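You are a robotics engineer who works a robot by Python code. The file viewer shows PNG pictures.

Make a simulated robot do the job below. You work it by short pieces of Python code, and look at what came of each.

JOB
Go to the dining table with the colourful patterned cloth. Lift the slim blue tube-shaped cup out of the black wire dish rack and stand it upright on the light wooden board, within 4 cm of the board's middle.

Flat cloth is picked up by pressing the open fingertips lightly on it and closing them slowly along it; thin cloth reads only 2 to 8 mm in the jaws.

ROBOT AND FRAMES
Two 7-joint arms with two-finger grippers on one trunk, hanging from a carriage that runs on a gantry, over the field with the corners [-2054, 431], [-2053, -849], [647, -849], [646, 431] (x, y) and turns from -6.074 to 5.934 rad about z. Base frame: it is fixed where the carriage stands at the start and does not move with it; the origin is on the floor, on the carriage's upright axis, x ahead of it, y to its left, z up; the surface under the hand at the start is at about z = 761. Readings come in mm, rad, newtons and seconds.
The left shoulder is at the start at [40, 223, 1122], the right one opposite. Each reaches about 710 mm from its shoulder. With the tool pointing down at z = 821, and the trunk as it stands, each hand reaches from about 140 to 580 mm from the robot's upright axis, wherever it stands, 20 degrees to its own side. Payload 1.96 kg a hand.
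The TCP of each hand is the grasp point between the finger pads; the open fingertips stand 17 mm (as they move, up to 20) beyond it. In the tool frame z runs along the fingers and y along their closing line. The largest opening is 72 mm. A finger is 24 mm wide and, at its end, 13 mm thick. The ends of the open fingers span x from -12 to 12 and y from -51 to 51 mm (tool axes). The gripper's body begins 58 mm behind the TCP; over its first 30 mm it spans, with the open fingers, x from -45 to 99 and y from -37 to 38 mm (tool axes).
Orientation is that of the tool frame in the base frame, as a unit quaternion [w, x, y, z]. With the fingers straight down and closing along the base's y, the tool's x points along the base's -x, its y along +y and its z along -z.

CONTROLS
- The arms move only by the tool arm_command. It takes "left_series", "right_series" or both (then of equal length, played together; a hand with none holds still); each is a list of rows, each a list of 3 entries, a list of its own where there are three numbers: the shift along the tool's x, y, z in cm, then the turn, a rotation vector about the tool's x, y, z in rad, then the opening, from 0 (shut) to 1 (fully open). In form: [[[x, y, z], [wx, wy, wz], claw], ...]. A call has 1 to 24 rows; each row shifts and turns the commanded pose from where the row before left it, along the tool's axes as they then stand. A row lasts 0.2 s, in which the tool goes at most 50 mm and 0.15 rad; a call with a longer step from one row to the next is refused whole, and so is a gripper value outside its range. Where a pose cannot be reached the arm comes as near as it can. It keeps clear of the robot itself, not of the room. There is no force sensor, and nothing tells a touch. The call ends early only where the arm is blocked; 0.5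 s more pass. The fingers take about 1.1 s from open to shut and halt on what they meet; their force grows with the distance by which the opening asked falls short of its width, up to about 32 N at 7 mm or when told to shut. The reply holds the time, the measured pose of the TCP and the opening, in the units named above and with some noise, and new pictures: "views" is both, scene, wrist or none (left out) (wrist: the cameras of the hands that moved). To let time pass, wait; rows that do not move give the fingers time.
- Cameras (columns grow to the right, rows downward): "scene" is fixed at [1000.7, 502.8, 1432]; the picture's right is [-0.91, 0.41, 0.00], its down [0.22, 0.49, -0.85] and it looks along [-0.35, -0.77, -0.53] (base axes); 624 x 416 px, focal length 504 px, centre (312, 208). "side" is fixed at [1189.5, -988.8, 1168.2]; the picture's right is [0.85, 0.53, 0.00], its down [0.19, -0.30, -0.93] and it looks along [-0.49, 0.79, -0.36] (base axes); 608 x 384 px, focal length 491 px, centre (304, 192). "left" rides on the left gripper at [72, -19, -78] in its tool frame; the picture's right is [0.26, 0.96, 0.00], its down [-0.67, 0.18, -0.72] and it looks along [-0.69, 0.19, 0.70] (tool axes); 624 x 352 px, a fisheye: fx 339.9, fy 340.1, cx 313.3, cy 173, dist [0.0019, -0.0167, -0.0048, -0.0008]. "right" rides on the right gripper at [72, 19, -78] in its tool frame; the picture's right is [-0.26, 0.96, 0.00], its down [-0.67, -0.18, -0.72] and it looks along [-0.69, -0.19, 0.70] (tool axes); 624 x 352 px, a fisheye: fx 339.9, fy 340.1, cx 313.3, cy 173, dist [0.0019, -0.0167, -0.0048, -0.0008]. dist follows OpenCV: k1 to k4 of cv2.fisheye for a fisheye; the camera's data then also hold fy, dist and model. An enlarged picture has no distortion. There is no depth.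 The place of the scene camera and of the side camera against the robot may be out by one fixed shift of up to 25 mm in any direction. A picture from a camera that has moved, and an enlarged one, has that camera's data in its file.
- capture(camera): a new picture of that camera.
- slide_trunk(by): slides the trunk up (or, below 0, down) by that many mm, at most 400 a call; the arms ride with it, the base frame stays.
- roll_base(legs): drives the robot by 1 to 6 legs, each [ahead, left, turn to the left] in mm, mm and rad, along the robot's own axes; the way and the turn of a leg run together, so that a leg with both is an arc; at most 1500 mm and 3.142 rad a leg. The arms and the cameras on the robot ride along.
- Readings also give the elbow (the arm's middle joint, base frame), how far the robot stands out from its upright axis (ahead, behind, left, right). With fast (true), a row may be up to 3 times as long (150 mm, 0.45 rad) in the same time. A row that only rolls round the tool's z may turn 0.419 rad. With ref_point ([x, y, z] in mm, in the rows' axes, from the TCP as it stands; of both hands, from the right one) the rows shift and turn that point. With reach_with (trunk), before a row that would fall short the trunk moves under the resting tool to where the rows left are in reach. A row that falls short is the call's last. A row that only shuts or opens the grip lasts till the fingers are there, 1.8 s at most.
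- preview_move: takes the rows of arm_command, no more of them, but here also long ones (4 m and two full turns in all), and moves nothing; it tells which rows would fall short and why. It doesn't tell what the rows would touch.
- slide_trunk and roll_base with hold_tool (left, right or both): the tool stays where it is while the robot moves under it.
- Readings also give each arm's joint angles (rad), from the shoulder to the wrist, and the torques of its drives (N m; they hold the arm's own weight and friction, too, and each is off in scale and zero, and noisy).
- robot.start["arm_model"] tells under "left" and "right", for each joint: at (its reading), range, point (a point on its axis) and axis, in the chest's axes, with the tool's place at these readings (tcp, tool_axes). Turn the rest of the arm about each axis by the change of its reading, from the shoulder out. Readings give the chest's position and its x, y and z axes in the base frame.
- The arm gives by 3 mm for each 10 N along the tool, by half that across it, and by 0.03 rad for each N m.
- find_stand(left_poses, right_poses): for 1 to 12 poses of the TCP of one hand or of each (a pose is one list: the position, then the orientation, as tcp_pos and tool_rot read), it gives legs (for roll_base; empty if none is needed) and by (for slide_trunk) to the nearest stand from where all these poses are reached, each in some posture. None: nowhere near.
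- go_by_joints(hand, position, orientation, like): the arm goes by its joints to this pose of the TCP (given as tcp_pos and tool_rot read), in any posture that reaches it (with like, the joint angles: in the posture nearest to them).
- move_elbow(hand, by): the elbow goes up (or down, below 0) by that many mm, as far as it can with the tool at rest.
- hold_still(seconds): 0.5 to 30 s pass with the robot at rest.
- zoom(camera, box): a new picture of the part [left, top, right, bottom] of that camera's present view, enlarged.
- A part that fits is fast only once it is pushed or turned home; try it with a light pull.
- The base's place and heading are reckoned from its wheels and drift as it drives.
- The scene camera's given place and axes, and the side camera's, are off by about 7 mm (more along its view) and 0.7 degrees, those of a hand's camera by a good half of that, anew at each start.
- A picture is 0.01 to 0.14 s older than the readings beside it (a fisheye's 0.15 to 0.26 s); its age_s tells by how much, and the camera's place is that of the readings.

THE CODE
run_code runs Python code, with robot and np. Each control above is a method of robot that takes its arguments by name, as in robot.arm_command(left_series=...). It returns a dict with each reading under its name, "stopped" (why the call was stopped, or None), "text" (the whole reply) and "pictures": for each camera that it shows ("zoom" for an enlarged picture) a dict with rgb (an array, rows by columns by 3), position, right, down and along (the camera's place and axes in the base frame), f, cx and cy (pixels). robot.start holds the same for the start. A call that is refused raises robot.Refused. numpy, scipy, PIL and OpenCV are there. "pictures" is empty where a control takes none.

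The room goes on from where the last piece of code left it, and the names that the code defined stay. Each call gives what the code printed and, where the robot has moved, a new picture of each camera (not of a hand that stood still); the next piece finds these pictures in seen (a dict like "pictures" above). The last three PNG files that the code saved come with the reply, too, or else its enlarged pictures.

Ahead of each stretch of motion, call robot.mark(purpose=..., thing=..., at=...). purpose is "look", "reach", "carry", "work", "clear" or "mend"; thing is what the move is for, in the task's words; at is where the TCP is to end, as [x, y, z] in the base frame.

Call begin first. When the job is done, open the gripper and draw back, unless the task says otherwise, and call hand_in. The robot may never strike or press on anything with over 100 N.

Request:
begin()

```text
The code runs in /workdir/runs/start0.
time: 0.0
left_tcp_pos: [312.1, -7.6, 1100.2]
left_tool_rot: [0.0, 0.0, 1.0, 0.0]
left_gripper_width: 71.8
left_joint angles: [2.642, -0.024, 1.138, 1.655, 0.969, -1.028, 0.195]
left_joint torques: [8.98, 5.15, 2.36, -4.51, -0.07, -0.02, 0.0]
left_elbow: [172.3, 191.4, 1344.6]
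right_tcp_pos: [335.4, -372.7, 1033.2]
right_tool_rot: [0.0, 0.0, 1.0, 0.0]
right_gripper_width: 71.9
right_joint angles: [2.882, 0.169, -0.414, 1.97, 0.07, -0.864, -0.496]
right_joint torques: [8.8, -3.46, 0.78, -5.94, 0.03, 0.08, -0.11]
right_elbow: [131.5, -277.2, 1361.7]
trunk travel left (down, up): [-525.0, 315.0]
robot x, y, heading: [0.0, -2.2, 0.003]
stands out: [383.0, 94.0, 282.0, 424.0]
chest position: [-0.0, 1.0, 1122.2]
chest axes: [[1.0, 0.0, 0.0], [0.0, 1.0, 0.0], [0.0, 0.0, 1.0]]
at 0 s; pictures: scene, right, left, side
```

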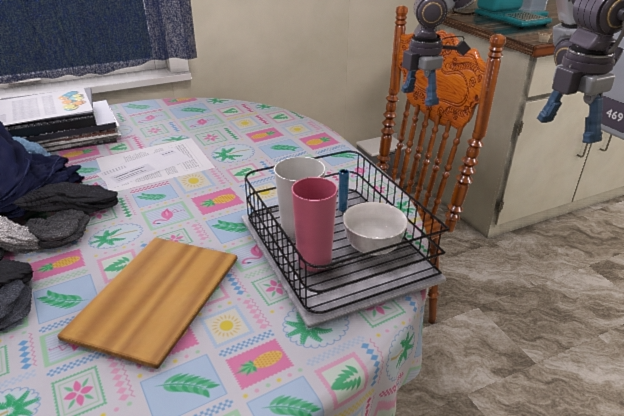

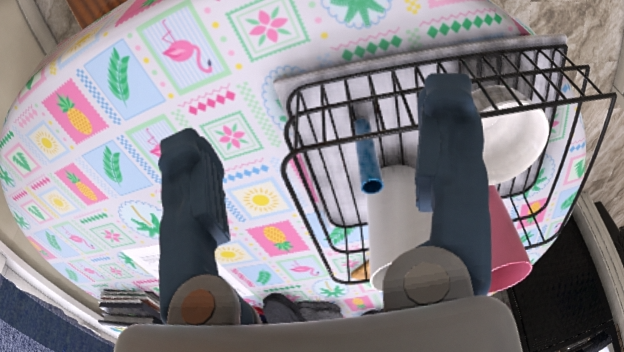

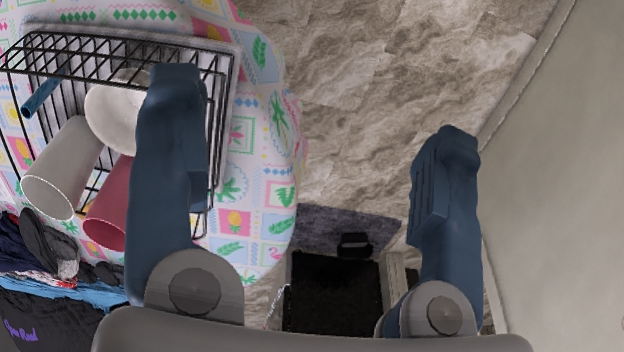

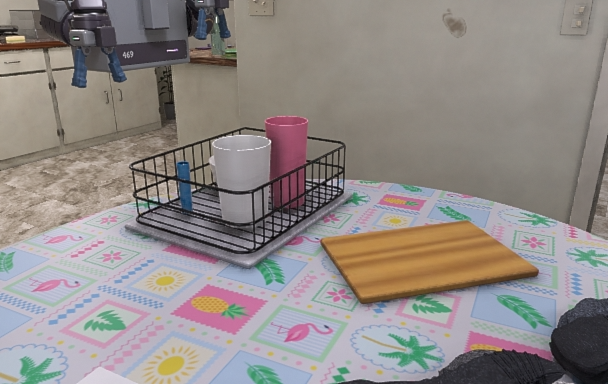

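```python
import numpy as np, json
from PIL import Image
print(robot.start.keys())
for k,v in robot.start['pictures'].items():
    print(k, {a:b for a,b in v.items() if a!='rgb'})
print(robot.start['arm_model'])
z1=robot.zoom(camera='scene',box=[290,140,410,220])
z2=robot.zoom(camera='side',box=[130,145,250,225])
z3=robot.zoom(camera='right',box=[300,100,460,210])
for i,z in enumerate([z1,z2,z3]):
    p=z['pictures']['zoom']; print({a:b for a,b in p.items() if a!='rgb'}, p['rgb'].shape)
    Image.fromarray(p['rgb']).save(f'z{i}.png')
```

```text
dict_keys(['stopped', 'text', 'time', 'left_tcp_pos', 'left_tool_rot', 'left_gripper_width', 'left_joint angles', 'left_joint torques', 'left_elbow', 'right_tcp_pos', 'right_tool_rot', 'right_gripper_width', 'right_joint angles', 'right_joint torques', 'right_elbow', 'trunk travel left (down, up)', 'robot x, y, heading', 'stands out', 'chest position', 'chest axes', 'pictures', 'arm_model'])
scene {'position': array([1000.7,  502.8, 1432. ]), 'right': array([-0.9105,  0.4135,  0.    ]), 'down': array([ 0.2208,  0.4862, -0.8455]), 'along': array([-0.3496, -0.7698, -0.5339]), 'f': 503.6, 'cx': 312.0, 'cy': 208.0, 'age_s': 0.123}
right {'position': array([ 264.2, -352.2, 1111. ]), 'right': array([ 2.629e-01,  9.648e-01, -3.000e-04]), 'down': array([ 0.6736, -0.1833,  0.716 ]), 'along': array([ 0.6908, -0.1885, -0.6981]), 'f': 339.9, 'cx': 313.3, 'cy': 173.0, 'fy': 340.1, 'dist': array([ 0.0019, -0.0167, -0.0048, -0.0008]), 'model': 'fisheye', 'age_s': 0.198}
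left {'position': array([ 240.4,  -25. , 1178. ]), 'right': array([-0.2625,  0.9649, -0.0016]), 'down': array([0.674 , 0.1845, 0.7154]), 'along': array([ 0.6906,  0.1867, -0.6987]), 'f': 339.9, 'cx': 313.3, 'cy': 173.0, 'fy': 340.1, 'dist': array([ 0.0019, -0.0167, -0.0048, -0.0008]), 'model': 'fisheye', 'age_s': 0.168}
side {'position': array([1189.5, -988.8, 1168.2]), 'right': array([0.8497, 0.5272, 0.    ]), 'down': array([ 0.1875, -0.3021, -0.9346]), 'along': array([-0.4927,  0.7942, -0.3556]), 'f': 490.7, 'cx': 304.0, 'cy': 192.0, 'age_s': 0.127}
{'left': {'at': [2.64313, -0.02443, 1.13813, 1.65422, 0.96813, -1.02887, 0.1953], 'range': [[-1.15192, 2.96706], [-0.40143, 2.56563], [-2.56563, 2.56563], [0.03491, 2.51327], [-1.46608, 1.46608], [-2.00713, 2.00713], [-3.00197, 3.00197]], 'point': [[40.0, 157.9, 0.0], [40.0, 222.7, 0.0], [77.4, 220.8, 68.7], [174.5, 191.1, 222.7], [253.1, 4.2, 186.9], [311.4, -7.3, 151.1], [311.4, -7.3, 96.1]], 'axis': [[0.0, -1.0, 0.0], [-0.8783, 0.0, 0.478], [-0.4779, 0.0245, -0.8781], [0.8023, 0.4192, -0.425], [0.506, -0.1, 0.8567], [-0.1939, -0.981, 0.0], [0.0, 0.0, 1.0]], 'slides': [False, False, False, False, False, False, False], 'tcp': [311.4, -7.3, -21.9], 'tool_axes': [[-1.0, -0.0001, 0.0], [-0.0001, 1.0, 0.0], [0.0, 0.0, -1.0]]}, 'right': {'at': [2.88136, 0.1686, -0.41329, 1.96978, 0.06964, -0.86481, -0.49532], 'range': [[-1.15192, 2.96706], [-0.40143, 2.56563], [-2.56563, 2.56563], [0.03491, 2.51327], [-1.46608, 1.46608], [-2.00713, 2.00713], [-3.00197, 3.00197]], 'point': [[40.0, -157.9, 0.0], [40.0, -222.7, 0.0], [59.8, -235.8, 74.5], [130.2, -277.4, 239.9], [289.0, -347.1, 129.0], [335.5, -372.2, 84.0], [335.5, -372.2, 29.0]], 'axis': [[0.0, -1.0, 0.0], [0.9663, 0.0, -0.2573], [0.2537, -0.1678, 0.9526], [0.4276, 0.9028, 0.0451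], [-0.5708, 0.3084, -0.761], [-0.4754, -0.8798, 0.0], [0.0, -0.0001, -1.0]], 'slides': [False, False, False, False, False, False, False], 'tcp': [335.5, -372.2, -89.0], 'tool_axes': [[-1.0, 0.0002, 0.0], [0.0002, 1.0, -0.0001], [0.0, -0.0001, -1.0]]}}
{'position': array([1000.7,  502.8, 1432. ]), 'right': array([-0.9105,  0.4135,  0.    ]), 'down': array([ 0.2208,  0.4862, -0.8455]), 'along': array([-0.3496, -0.7698, -0.5339]), 'f': 2618.7, 'cx': 114.4, 'cy': 353.6, 'age_s': 0.123} (416, 624, 3)
{'position': array([1189.5, -988.8, 1168.2]), 'right': array([0.8497, 0.5272, 0.    ]), 'down': array([ 0.1875, -0.3021, -0.9346]), 'along': array([-0.4927,  0.7942, -0.3556]), 'f': 2355.3, 'cx': 851.2, 'cy': 225.6, 'age_s': 0.127} (384, 608, 3)
{'position': array([ 264.2, -352.2, 1111. ]), 'right': array([ 2.629e-01,  9.648e-01, -3.000e-04]), 'down': array([ 0.6736, -0.1833,  0.716 ]), 'along': array([ 0.6908, -0.1885, -0.6981]), 'f': 1227.3, 'cx': 48.6, 'cy': 383.4, 'age_s': 0.198} (624, 624, 3)
at 0 s; pictures: z0.png, z1.png, z2.png
```

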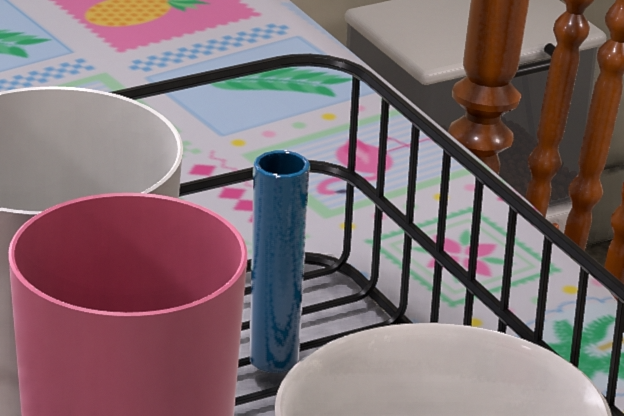

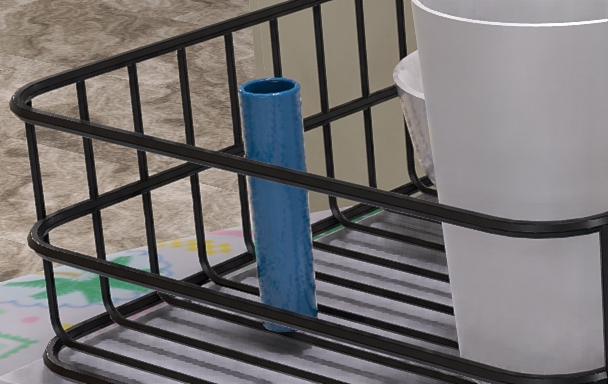

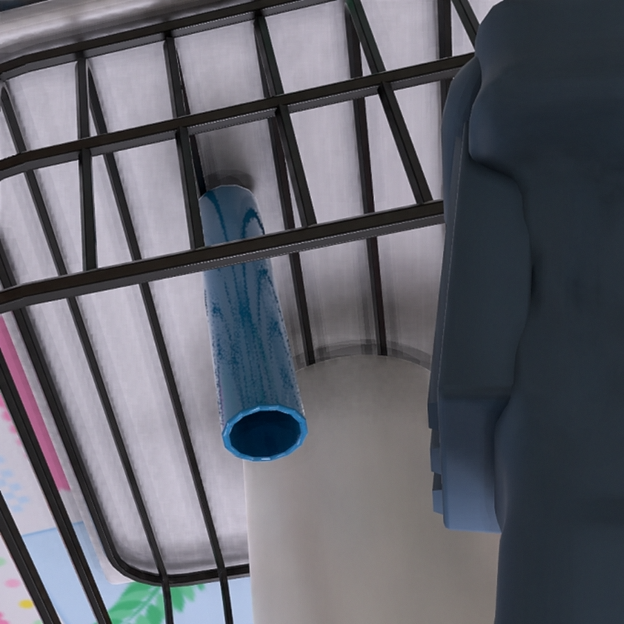

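```python
import cv2
S=robot.start['pictures']
def ray(p,u,v):
    if p.get('model')=='fisheye':
        K=np.array([[p['f'],0,p['cx']],[0,p['fy'],p['cy']],[0,0,1.]])
        x,y=cv2.fisheye.undistortPoints(np.array([[[u,v]]],float),K,np.array(p['dist'],float))[0,0]
    else:
        x=(u-p['cx'])/p['f']; y=(v-p['cy'])/p['f']
    d=np.array(p['right'])*x+np.array(p['down'])*y+np.array(p['along'])
    return np.array(p['position'],float), d/np.linalg.norm(d)
def tri(rs):
    A=np.zeros((3,3));b=np.zeros(3)
    for o,d in rs:
        M=np.eye(3)-np.outer(d,d);A+=M;b+=M@o
    X=np.linalg.solve(A,b)
    return X.round(1),[round(float(np.linalg.norm(np.cross(X-o,d))),1) for o,d in rs]
def onz(r,z):
    o,d=r; return (o+d*(z-o[2])/d[2]).round(1)
def proj(p,X):
    v=np.array(X,float)-p['position']
    c=np.array([v@p['right'],v@p['down'],v@p['along']])
    if p.get('model')=='fisheye':
        r=np.hypot(c[0],c[1]);th=np.arctan2(r,c[2]);k=p['dist']
        td=th*(1+k[0]*th**2+k[1]*th**4+k[2]*th**6+k[3]*th**8)
        return np.array([p['cx']+p['f']*td*c[0]/r,p['cy']+p['fy']*td*c[1]/r])
    return np.array([p['cx']+p['f']*c[0]/c[2],p['cy']+p['f']*c[1]/c[2]])
Z=[z['pictures']['zoom'] for z in (z1,z2,z3)]
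z4=robot.zoom(camera='left',box=[0,50,110,140])['pictures']['zoom']
z5=robot.zoom(camera='scene',box=[40,220,260,380])['pictures']['zoom']
z6=robot.zoom(camera='side',box=[310,190,550,330])['pictures']['zoom']
for i,z in enumerate([z4,z5,z6]): Image.fromarray(z['rgb']).save(f'z{i}.png')
top=[ray(Z[0],281,163),ray(Z[1],269,87),ray(Z[2],264,433)]
print(tri(top),tri(top[:2]),tri(top[1:]),tri(top[::2]))
bot=[ray(Z[0],274,364),ray(Z[1],291,325),ray(Z[2],228,205)]
print(tri(bot),tri(bot[:2]))
```

```text
(array([ 525.6, -363.3,  893.6]), [11.3, 6.9, 8.9]) (array([ 531.5, -365.6,  898.6]), [7.2, 7.2]) (array([ 524.4, -358.3,  886.8]), [4.0, 4.0]) (array([ 520.3, -366.6,  896. ]), [9.0, 9.0])
(array([ 525.1, -363.2,  792.5]), [10.5, 7.5, 8.5]) (array([ 531.5, -365.8,  797.4]), [6.9, 6.9])
at 0 s; pictures: z0.png, z1.png, z2.png
```

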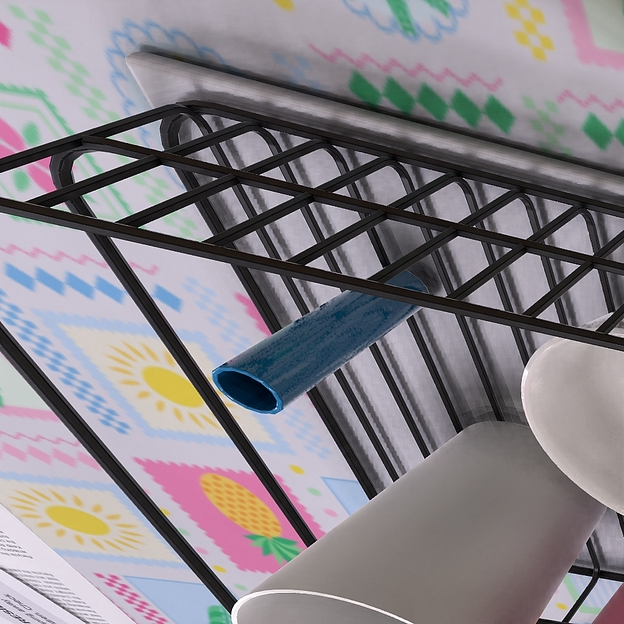

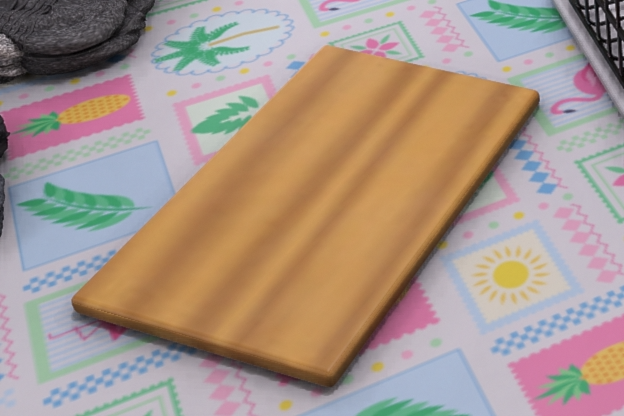

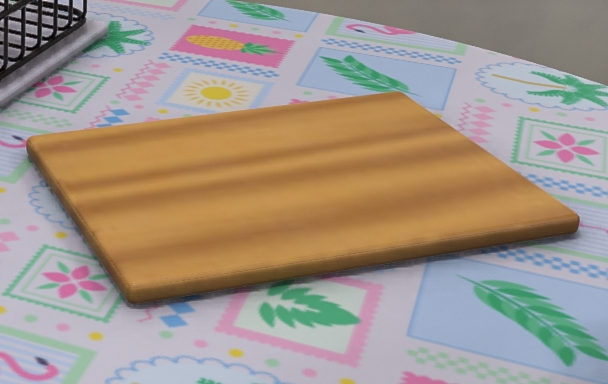

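```python
topL=ray(z4,247,389)
print('top wrist',tri([top[2],topL]))
print('all',tri(top+[topL]))
botL=ray(z4,412,285)
print('bot wrist',tri([bot[2],botL]))
# board top corners
sc=[(328,44),(541,92),(334,376),(70,298)]
sd=[(129,291),(25,139),(402,91),(581,217)]
for a,b in zip(sc,sd):
    print(tri([ray(z5,*a),ray(z6,*b)]), onz(ray(z5,*a),773),onz(ray(z6,*b),773))
a=robot.zoom(camera='scene',box=[230,140,460,330])['pictures']['zoom']
b=robot.zoom(camera='side',box=[115,105,365,275])['pictures']['zoom']
c=robot.zoom(camera='right',box=[250,20,624,320])['pictures']['zoom']
for i,z in enumerate([a,b,c]): Image.fromarray(z['rgb']).resize((z['rgb'].shape[1]*2,z['rgb'].shape[0]*2),Image.LANCZOS).save(f'z{i}.png')
ZA,ZB,ZC=a,b,c
```

```text
top wrist (array([ 523.6, -361.1,  881.9]), [1.4, 1.4])
all (array([ 523.7, -361.7,  890.6]), [14.9, 6.4, 5.2, 8.8])
bot wrist (array([ 525.9, -360.8,  775.9]), [1.6, 1.6])
(array([ 944.7, -453.1,  789.6]), [5.1, 5.1]) [ 938.3 -481.3  773. ] [ 940.1 -431.3  773. ]
(array([ 800.7, -317.1,  787.8]), [5.0, 5.0]) [ 791.  -340.2  773. ] [ 792.6 -294.6  773. ]
(array([1001.9,  -99.1,  786.8]), [4.0, 4.0]) [ 998. -113.  773.] [999.5 -67.6 773. ]
(array([1146.3, -236.2,  788.3]), [1.5, 1.5]) [1148.2 -253.8  773. ] [1146.1 -205.3  773. ]
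at 0 s; pictures: z0.png, z1.png, z2.png
```

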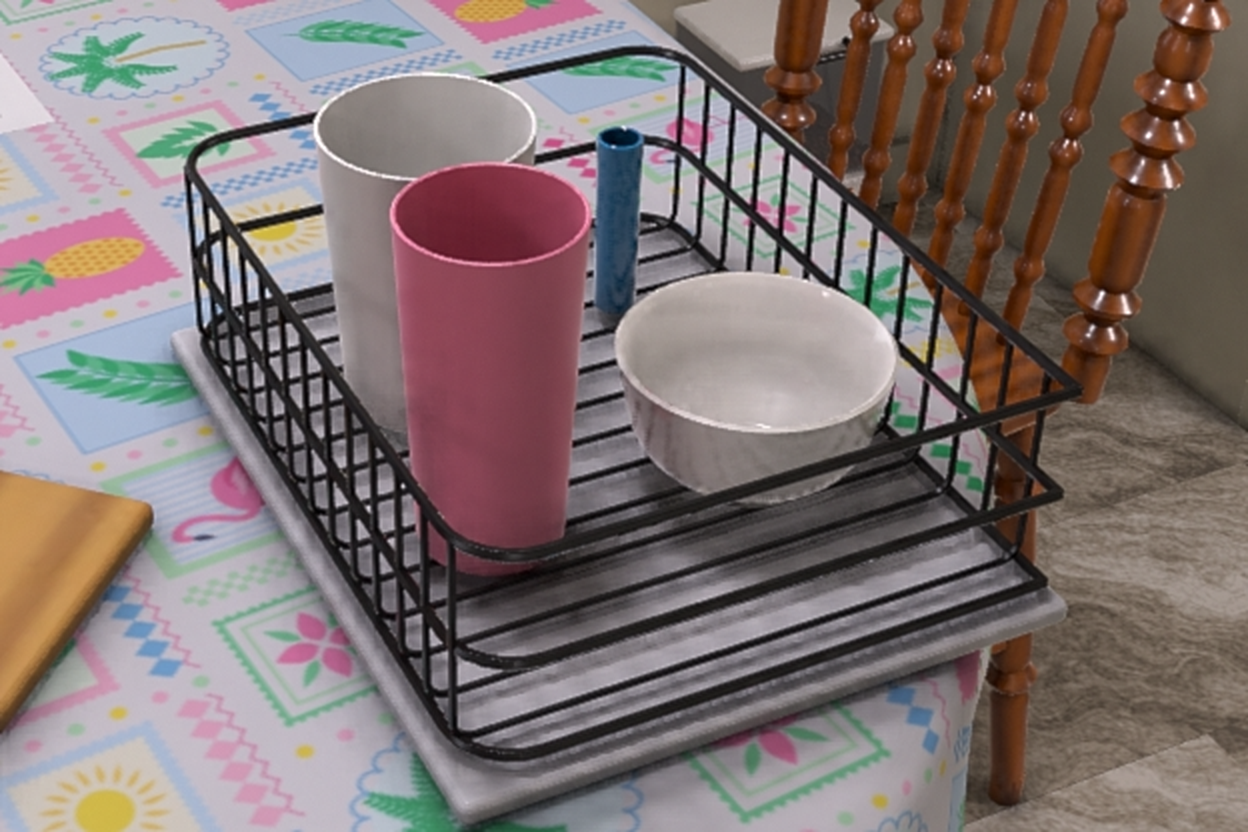

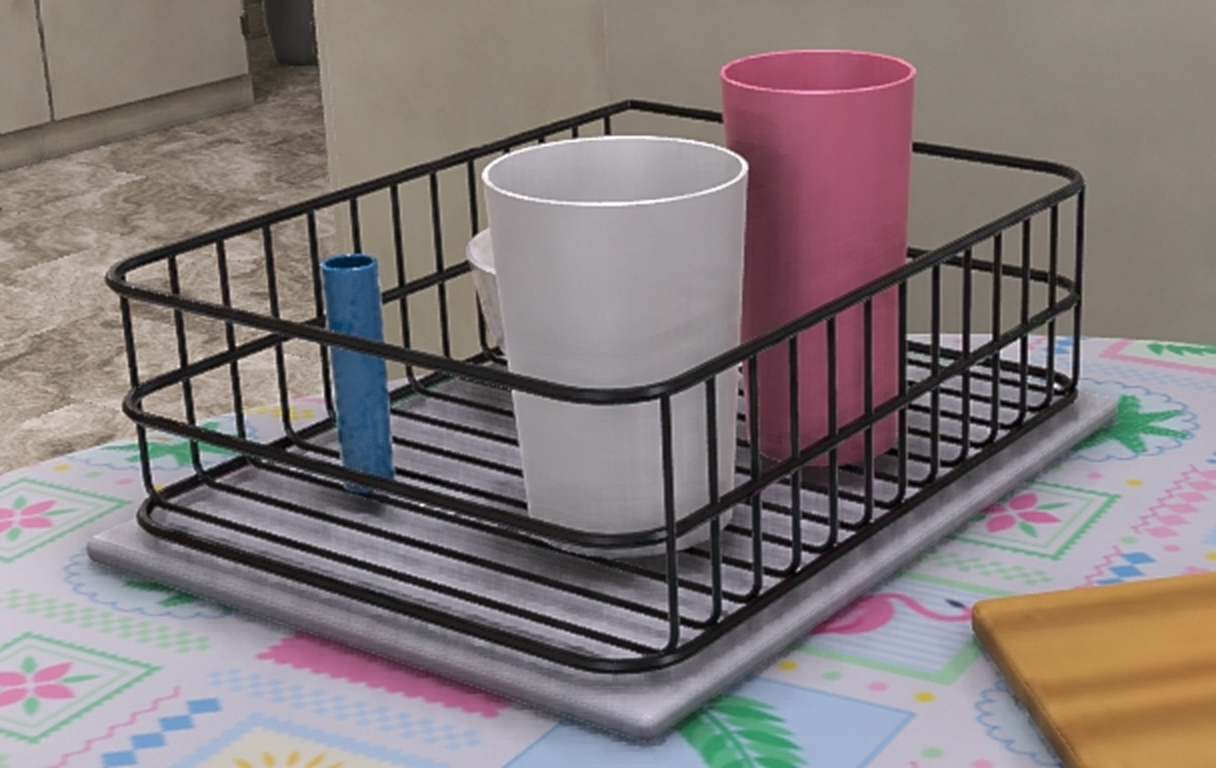

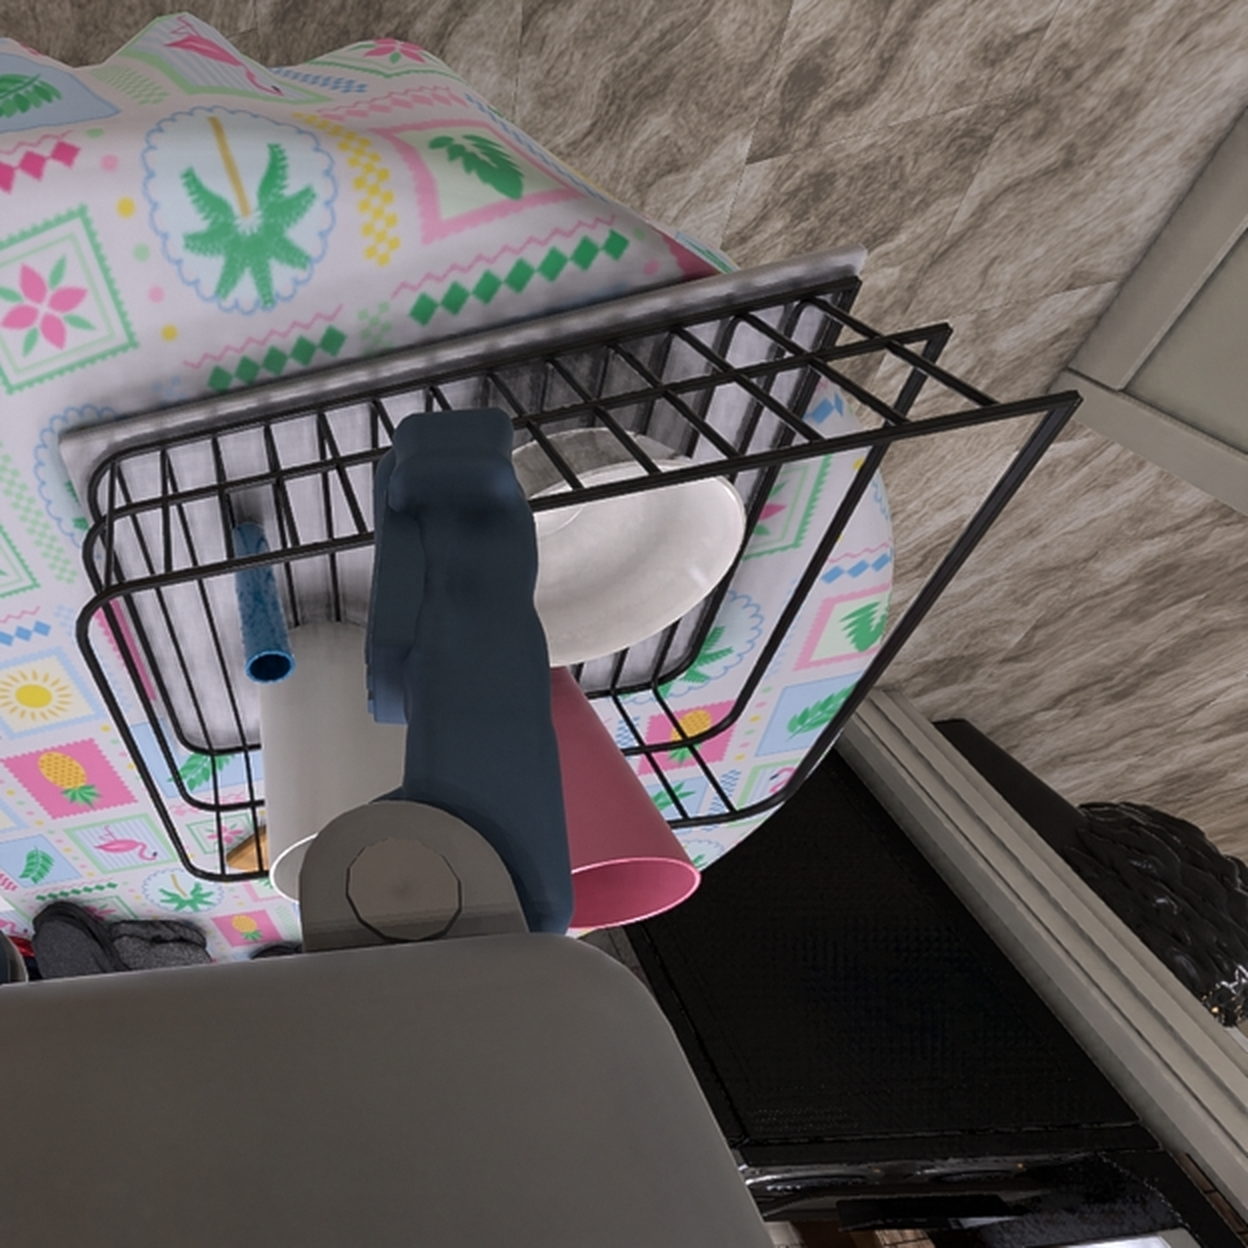

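```python
ZD=robot.zoom(camera='left',box=[0,0,300,280])['pictures']['zoom']
ZE=robot.zoom(camera='right',box=[20,0,330,300])['pictures']['zoom']
ZF=robot.zoom(camera='scene',box=[120,90,360,250])['pictures']['zoom']
for i,z in enumerate([ZD,ZE,ZF]): Image.fromarray(z['rgb']).resize((z['rgb'].shape[1]*2,z['rgb'].shape[0]*2),Image.LANCZOS).save(f'z{i}.png')
```

```text
at 0 s; pictures: z0.png, z1.png, z2.png
```

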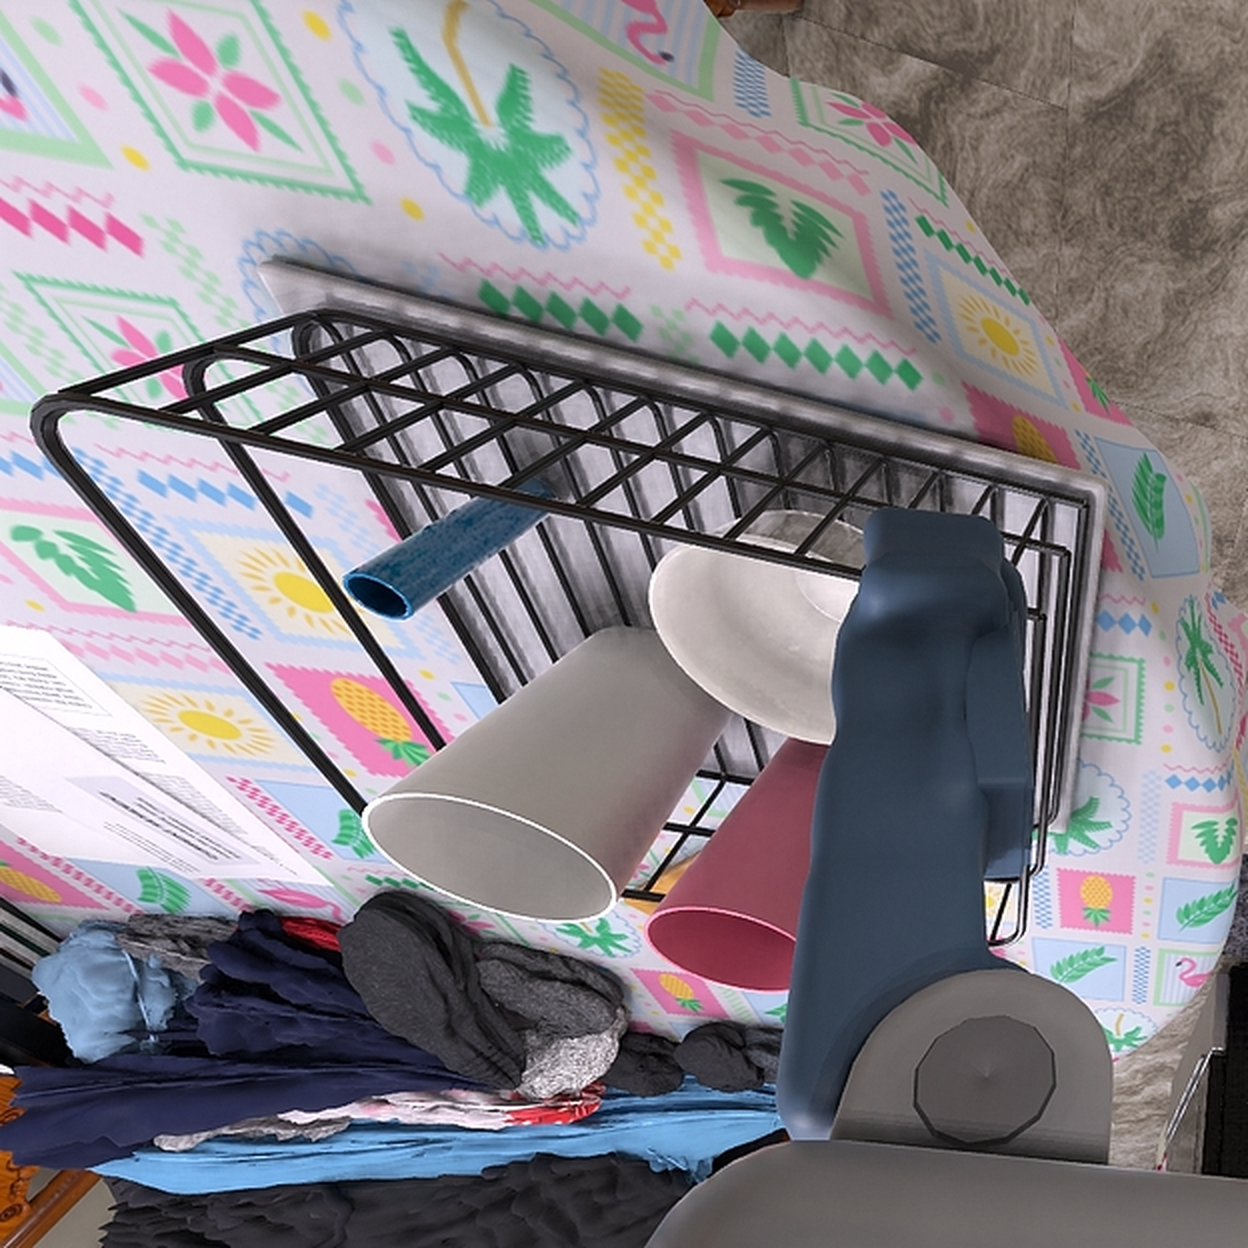

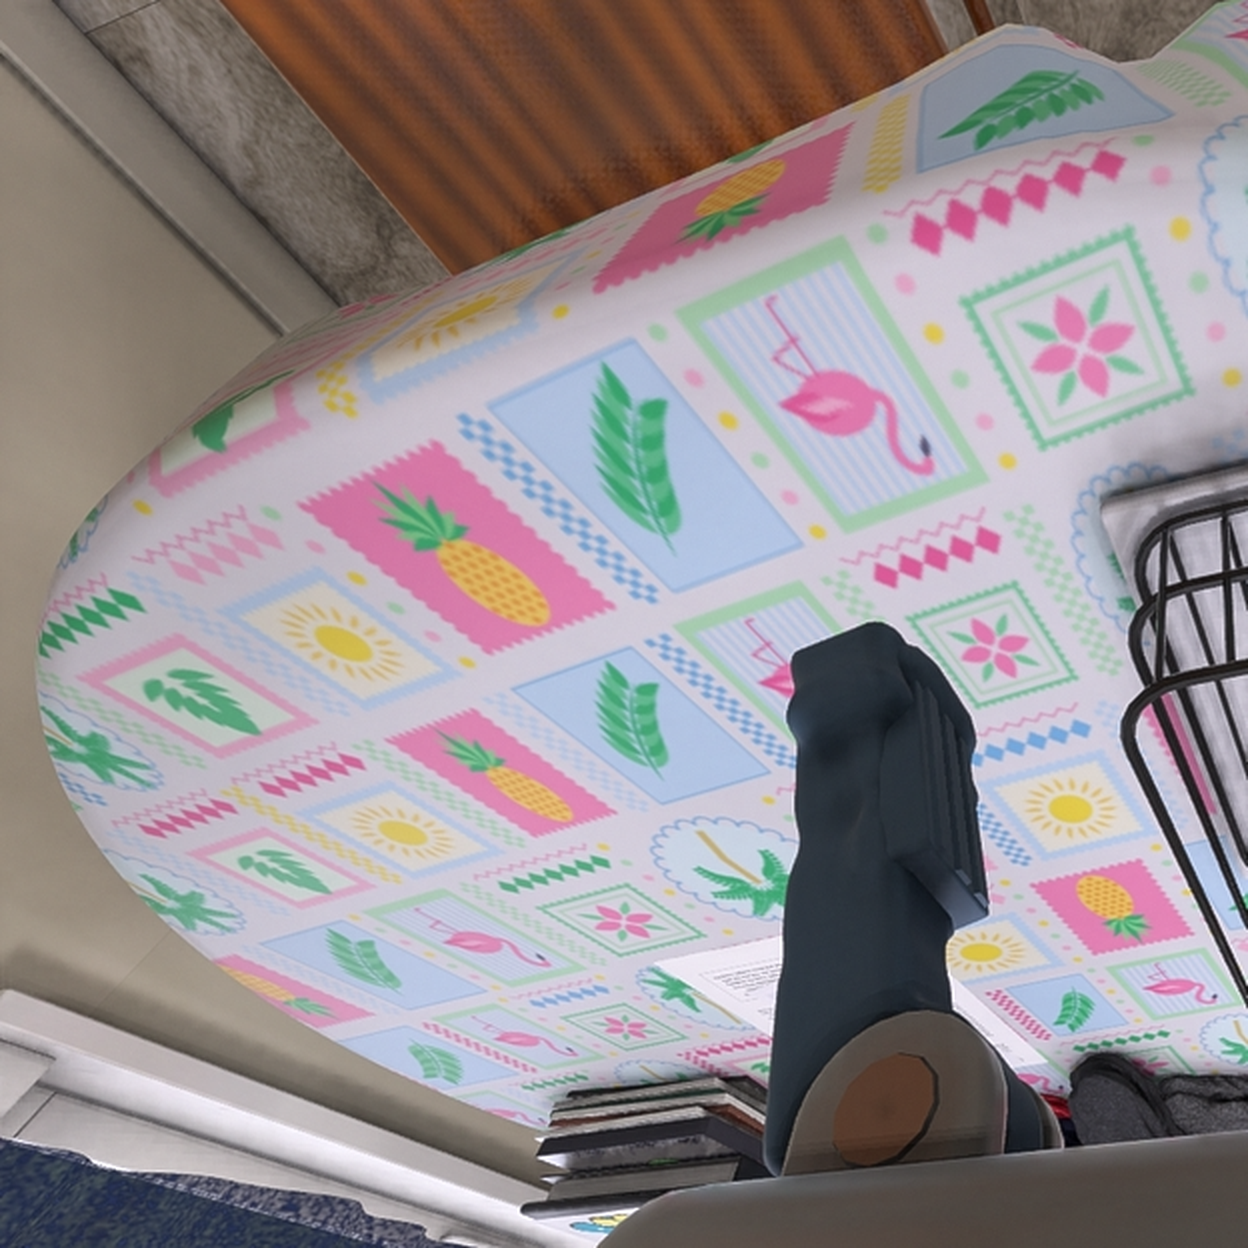

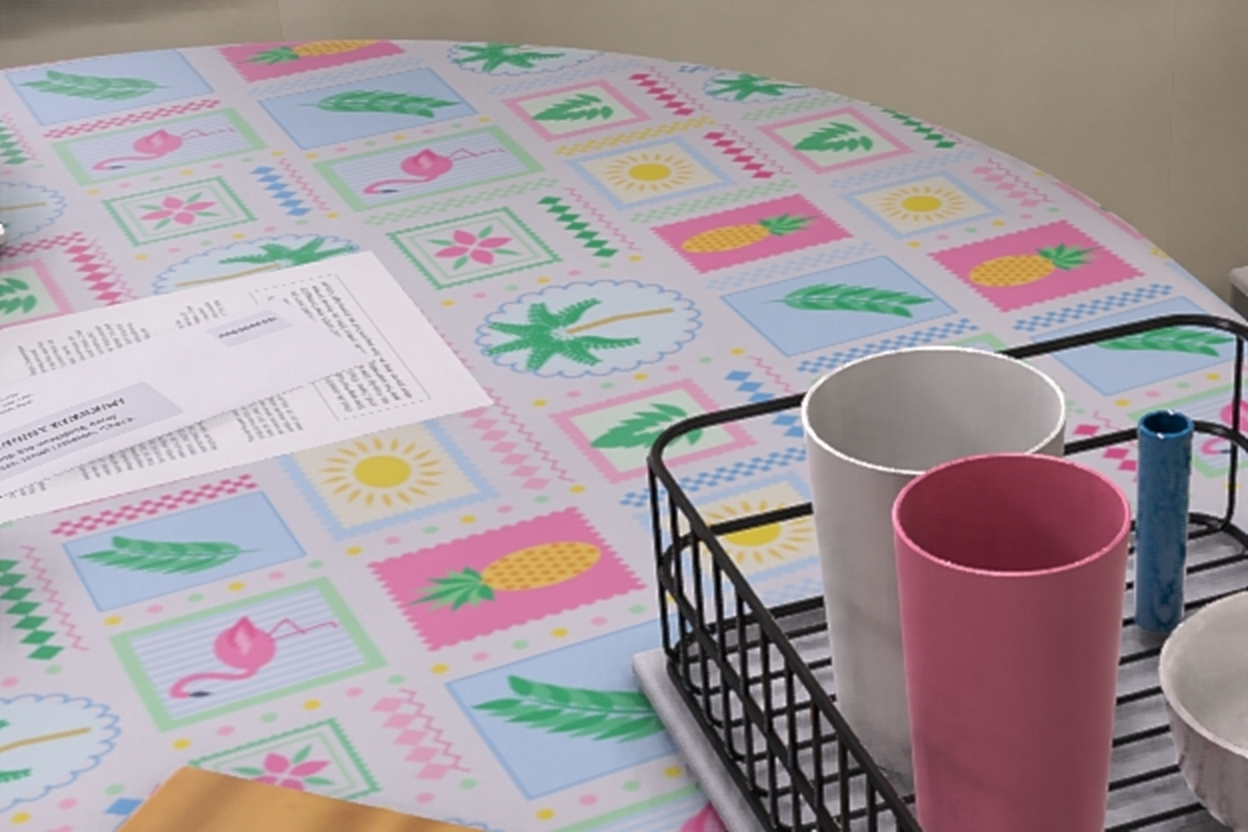

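```python
ZG=robot.zoom(camera='side',box=[0,200,340,384])['pictures']['zoom']
ZH=robot.zoom(camera='side',box=[50,0,250,110])['pictures']['zoom']
ZI=robot.zoom(camera='scene',box=[384,20,624,170])['pictures']['zoom']
for i,z in enumerate([ZG,ZH,ZI]): Image.fromarray(z['rgb']).resize((z['rgb'].shape[1]*2,z['rgb'].shape[0]*2),Image.LANCZOS).save(f'z{i}.png')
```

```text
at 0 s; pictures: z0.png, z1.png, z2.png
```

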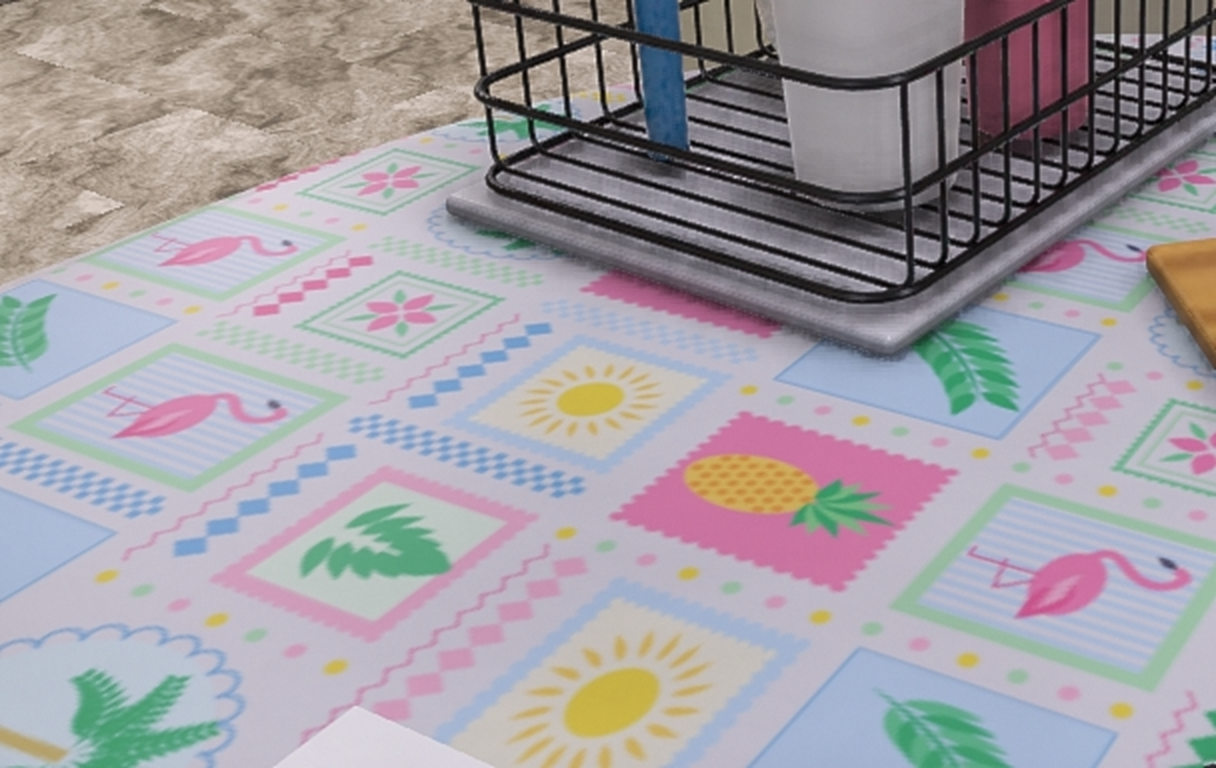

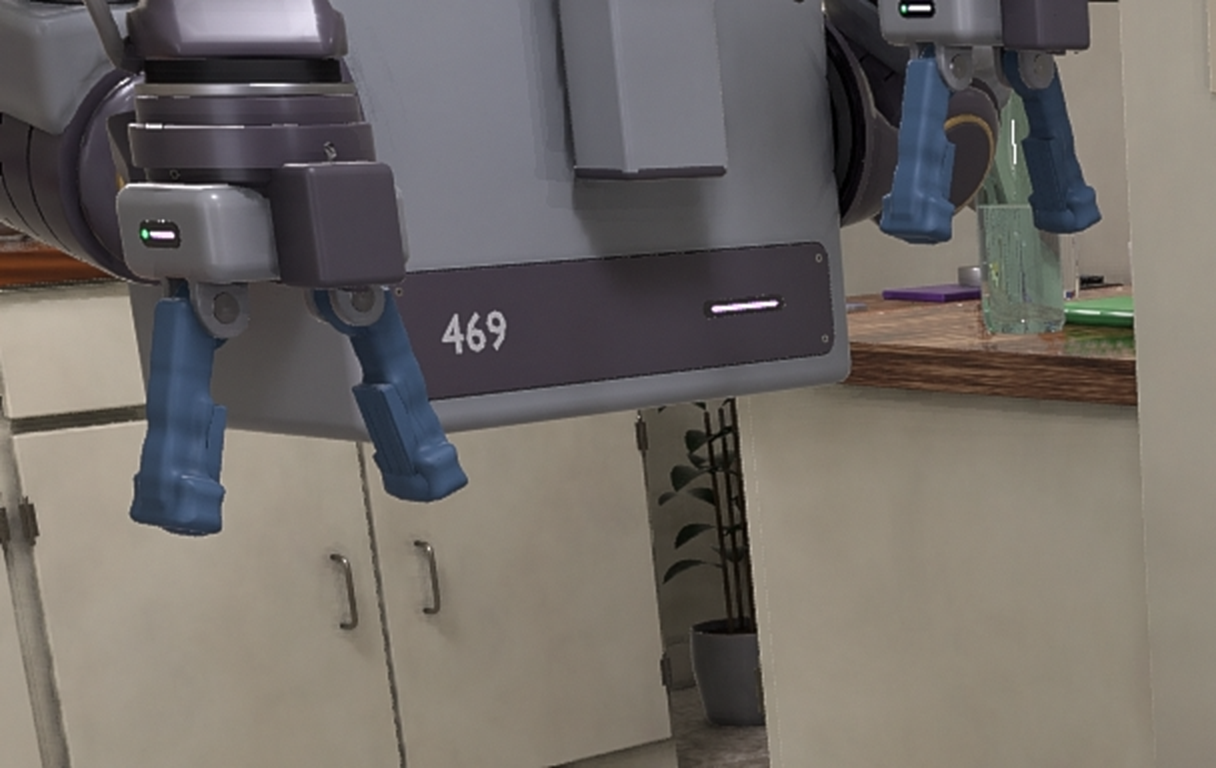

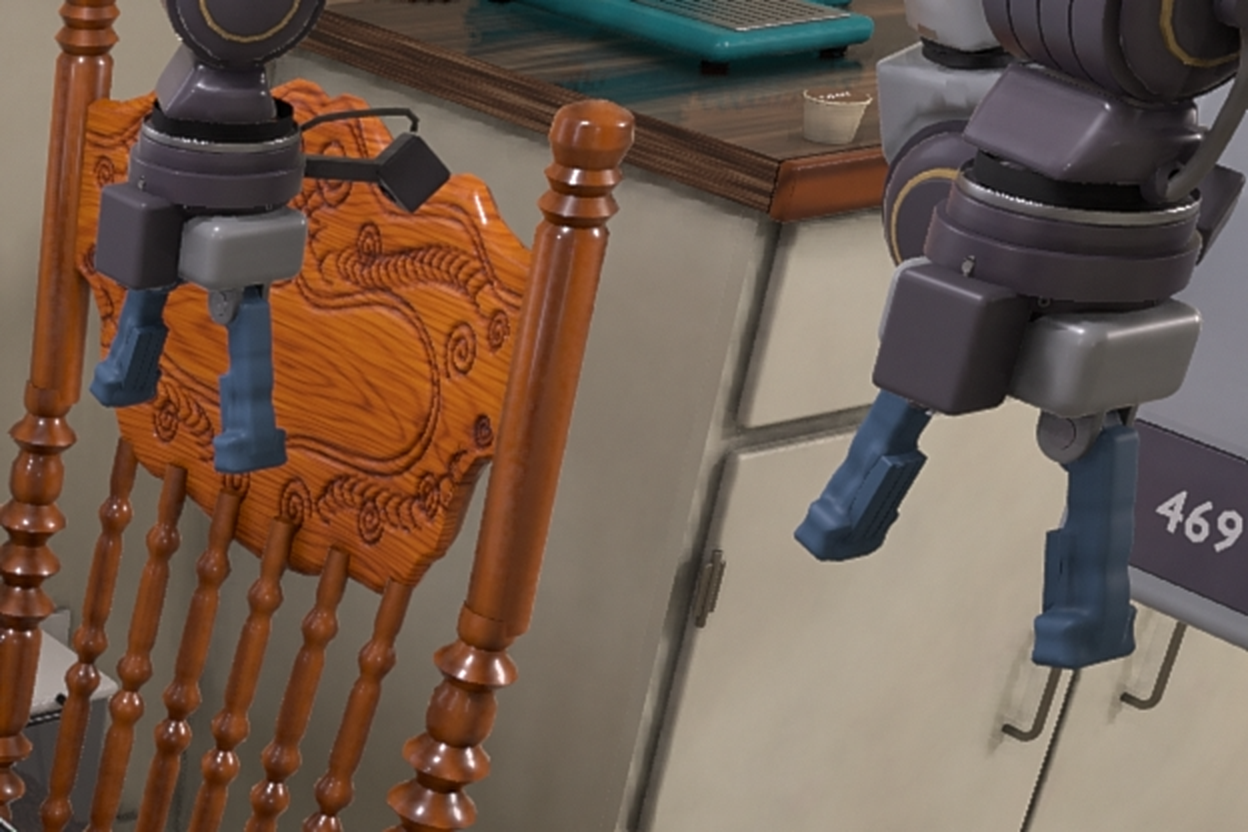

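```python
from scipy.optimize import least_squares
from scipy.spatial.transform import Rotation as Rot
def h(p,c,u,v): return (c,p,u/2,v/2)
def f1(p,c,u,v): return (c,p,u,v)
obs={
'sun1':[h(ZG,'side',591,398),h(ZE,'right',1073,808),h(ZD,'left',303,592)],
'sun2':[h(ZG,'side',612,702),h(ZF,'scene',384,470),h(ZE,'right',980,952),h(ZD,'left',208,723)],
'fl1':[h(ZG,'side',390,181),h(ZE,'right',1082,346),h(ZD,'left',215,81),h(ZA,'scene',770,210)],
'fl2':[h(ZG,'side',399,313),h(ZE,'right',995,649)],
'bk1':[h(ZG,'side',289,244),h(ZE,'right',925,446)],
'bk2':[h(ZG,'side',1168,563),h(ZF,'scene',198,693)],
'paper':[h(ZG,'side',355,706),h(ZF,'scene',492,403)],
'sun3':[h(ZE,'right',341,643),h(ZF,'scene',922,204)],
'sun4':[h(ZE,'right',401,833),h(ZF,'scene',650,173)],
'fl3':[h(ZE,'right',622,920),h(ZF,'scene',473,247)],
'fl4':[h(ZE,'right',625,1027),h(ZF,'scene',179,209)],
'sun5':[f1(z5,'scene',511,274),f1(z6,'side',215,93)],
'fl5':[h(ZA,'scene',313,646),h(ZB,'side',1018,513)],
'fl6':[h(ZA,'scene',770,745),h(ZD,'left',1098,702)],
'rackc':[h(ZA,'scene',1078,390),h(ZB,'side',630,104),h(ZC,'right',1076,400)],
'top':[f1(Z[0],'scene',281,163),f1(Z[1],'side',269,87),f1(Z[2],'right',264,433),f1(z4,'left',247,389)],
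'white':[h(ZA,'scene',425,125),h(ZB,'side',615,171),h(ZD,'left',490,857)],
'pink':[h(ZA,'scene',491,214),h(ZB,'side',818,71)],
}
for i,(a,b) in enumerate(zip(sc,sd)): obs[f'b{i}']=[f1(z5,'scene',*a),f1(z6,'side',*b)]
table=['sun1','sun2','fl1','fl2','bk1','bk2','sun3','sun4','fl3','fl4','sun5','fl5','fl6']
rt=np.array(robot.start['right_tcp_pos']);lt=np.array(robot.start['left_tcp_pos'])
known=[(rt+[0,-44,-17],[h(ZH,'side',180,527),h(ZI,'scene',125,398)]),(rt+[0,44,-17],[h(ZH,'side',428,492),h(ZI,'scene',250,463)]),
(lt+[0,-44,-17],[h(ZH,'side',918,237),h(ZI,'scene',838,548)]),(lt+[0,44,-17],[h(ZH,'side',1067,227),h(ZI,'scene',1083,652)])]
cams=['scene','side','right','left']
def adj(p,c,x):
    i=cams.index(c); d=x[6*i:6*i+3].copy(); R=Rot.from_rotvec(x[6*i+3:6*i+6]).as_matrix()
    if i<2: d=d+x[24:27]
    q=dict(p); q['position']=p['position']+d
    for k in('right','down','along'): q[k]=R@p[k]
    return q
names=list(obs)
X0=np.array([tri([ray(p,u,v) for c,p,u,v in obs[n]])[0] for n in names])
def res(x):
    r=[]
    P=x[28:].reshape(-1,3)
    for n,X in zip(names,P):
        for c,p,u,v in obs[n]:
            r+=list((proj(adj(p,c,x),X)-[u,v])/p['f']/0.0015)
        if n in table: r.append((X[2]-x[27])/0.7)
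    for X,o in known:
        for c,p,u,v in o: r+=list((proj(adj(p,c,x),X)-[u,v])/p['f']/0.003)
    for i in range(4):
        s=(5,0.008) if i<2 else (2.5,0.005)
        r+=list(x[6*i:6*i+3]/s[0])+list(x[6*i+3:6*i+6]/s[1])
    r+=list(x[24:27]/12); r.append((x[27]-761)/3)
    return np.array(r)
x0=np.r_[np.zeros(27),761,X0.ravel()]
sol=least_squares(res,x0,loss='soft_l1',x_scale='jac'); xs=sol.x
np.set_printoptions(suppress=True,precision=4,linewidth=150)
print(sol.cost,xs[:24].reshape(4,6),xs[24:28])
PT=dict(zip(names,xs[28:].reshape(-1,3)))
for n in names: print(n,PT[n].round(1),[np.round(proj(adj(p,c,xs),PT[n])-[u,v],1).tolist() for c,p,u,v in obs[n]])
print('board mid',np.mean([PT[f'b{i}'] for i in range(4)],0))
```

```text
17.318283863196378 [[ 1.3993  1.575  -0.5955  0.0096 -0.0069 -0.0033]
 [-2.367  -1.9394 -0.8484  0.0018  0.0035 -0.0053]
 [ 0.3435 -0.2159 -1.3608  0.0015 -0.0018  0.0087]
 [ 4.6154 -0.3461 -3.1152 -0.0041 -0.0013  0.0025]] [ -4.9301  -1.7806 -11.2922 760.4032]
sun1 [ 652.2 -540.3  760.6] [[0.2, -0.1], [-0.4, 0.3], [0.3, -0.3]]
sun2 [ 801.8 -674.3  760.3] [[-0.4, 0.1], [-0.1, 1.0], [0.9, -0.0], [-0.3, 0.1]]
fl1 [ 381.2 -432.2  760.3] [[-0.3, -0.4], [-0.1, -0.2], [-0.1, 0.3], [2.3, 2.6]]
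fl2 [ 516.7 -532.2  760.5] [[0.6, 0.0], [-0.1, -0.1]]
bk1 [ 403.7 -513.   760.4] [[-1.4, -0.1], [0.2, 0.0]]
bk2 [ 922.7 -513.3  760.5] [[0.2, 0.3], [0.9, -0.0]]
paper [ 732.7 -720.7  761.7] [[0.0, 0.0], [0.1, -0.2]]
sun3 [ 424.7 -864.   760.4] [[0.0, -0.1], [-0.4, -0.8]]
sun4 [ 561.3 -980.4  760.5] [[0.0, -0.2], [-1.1, -1.1]]
fl3 [ 689.5 -917.1  760.3] [[0.0, 0.2], [0.8, -0.2]]
fl4 [  839.3 -1043.5   760.4] [[-0.0, 0.0], [-0.1, 0.6]]
sun5 [ 870.8 -140.5  760.2] [[0.4, -1.1], [1.0, -0.7]]
fl5 [ 758.1 -198.2  760.3] [[0.8, -1.1], [1.2, 0.4]]
fl6 [608.4 -57.9 760.6] [[0.1, 1.4], [-0.1, -0.1]]
rackc [456.7 -78.8 885.7] [[0.0, -0.5], [1.7, -1.1], [-0.1, -0.1]]
top [ 525.9 -358.9  881.9] [[0.1, 0.2], [1.2, 0.1], [0.0, 0.7], [0.0, -0.5]]
white [ 644.6 -331.1  930.8] [[-0.3, -1.0], [-1.7, 0.5], [0.2, 0.1]]
pink [ 664.8 -213.5  950.7] [[0.3, -0.5], [0.4, 0.5]]
b0 [ 939.1 -444.9  771.2] [[-1.2, 0.9], [-0.8, -0.4]]
b1 [ 795.3 -309.   771.1] [[0.1, -0.1], [0.1, 0.1]]
b2 [998.  -91.2 772.2] [[-1.6, 0.6], [-2.7, -0.4]]
b3 [1142.7 -228.2  772.5] [[0.2, -0.0], [0.2, 0.0]]
board mid [ 968.775  -268.3239  771.7518]
at 0 s; pictures: none, as the robot has not moved
```

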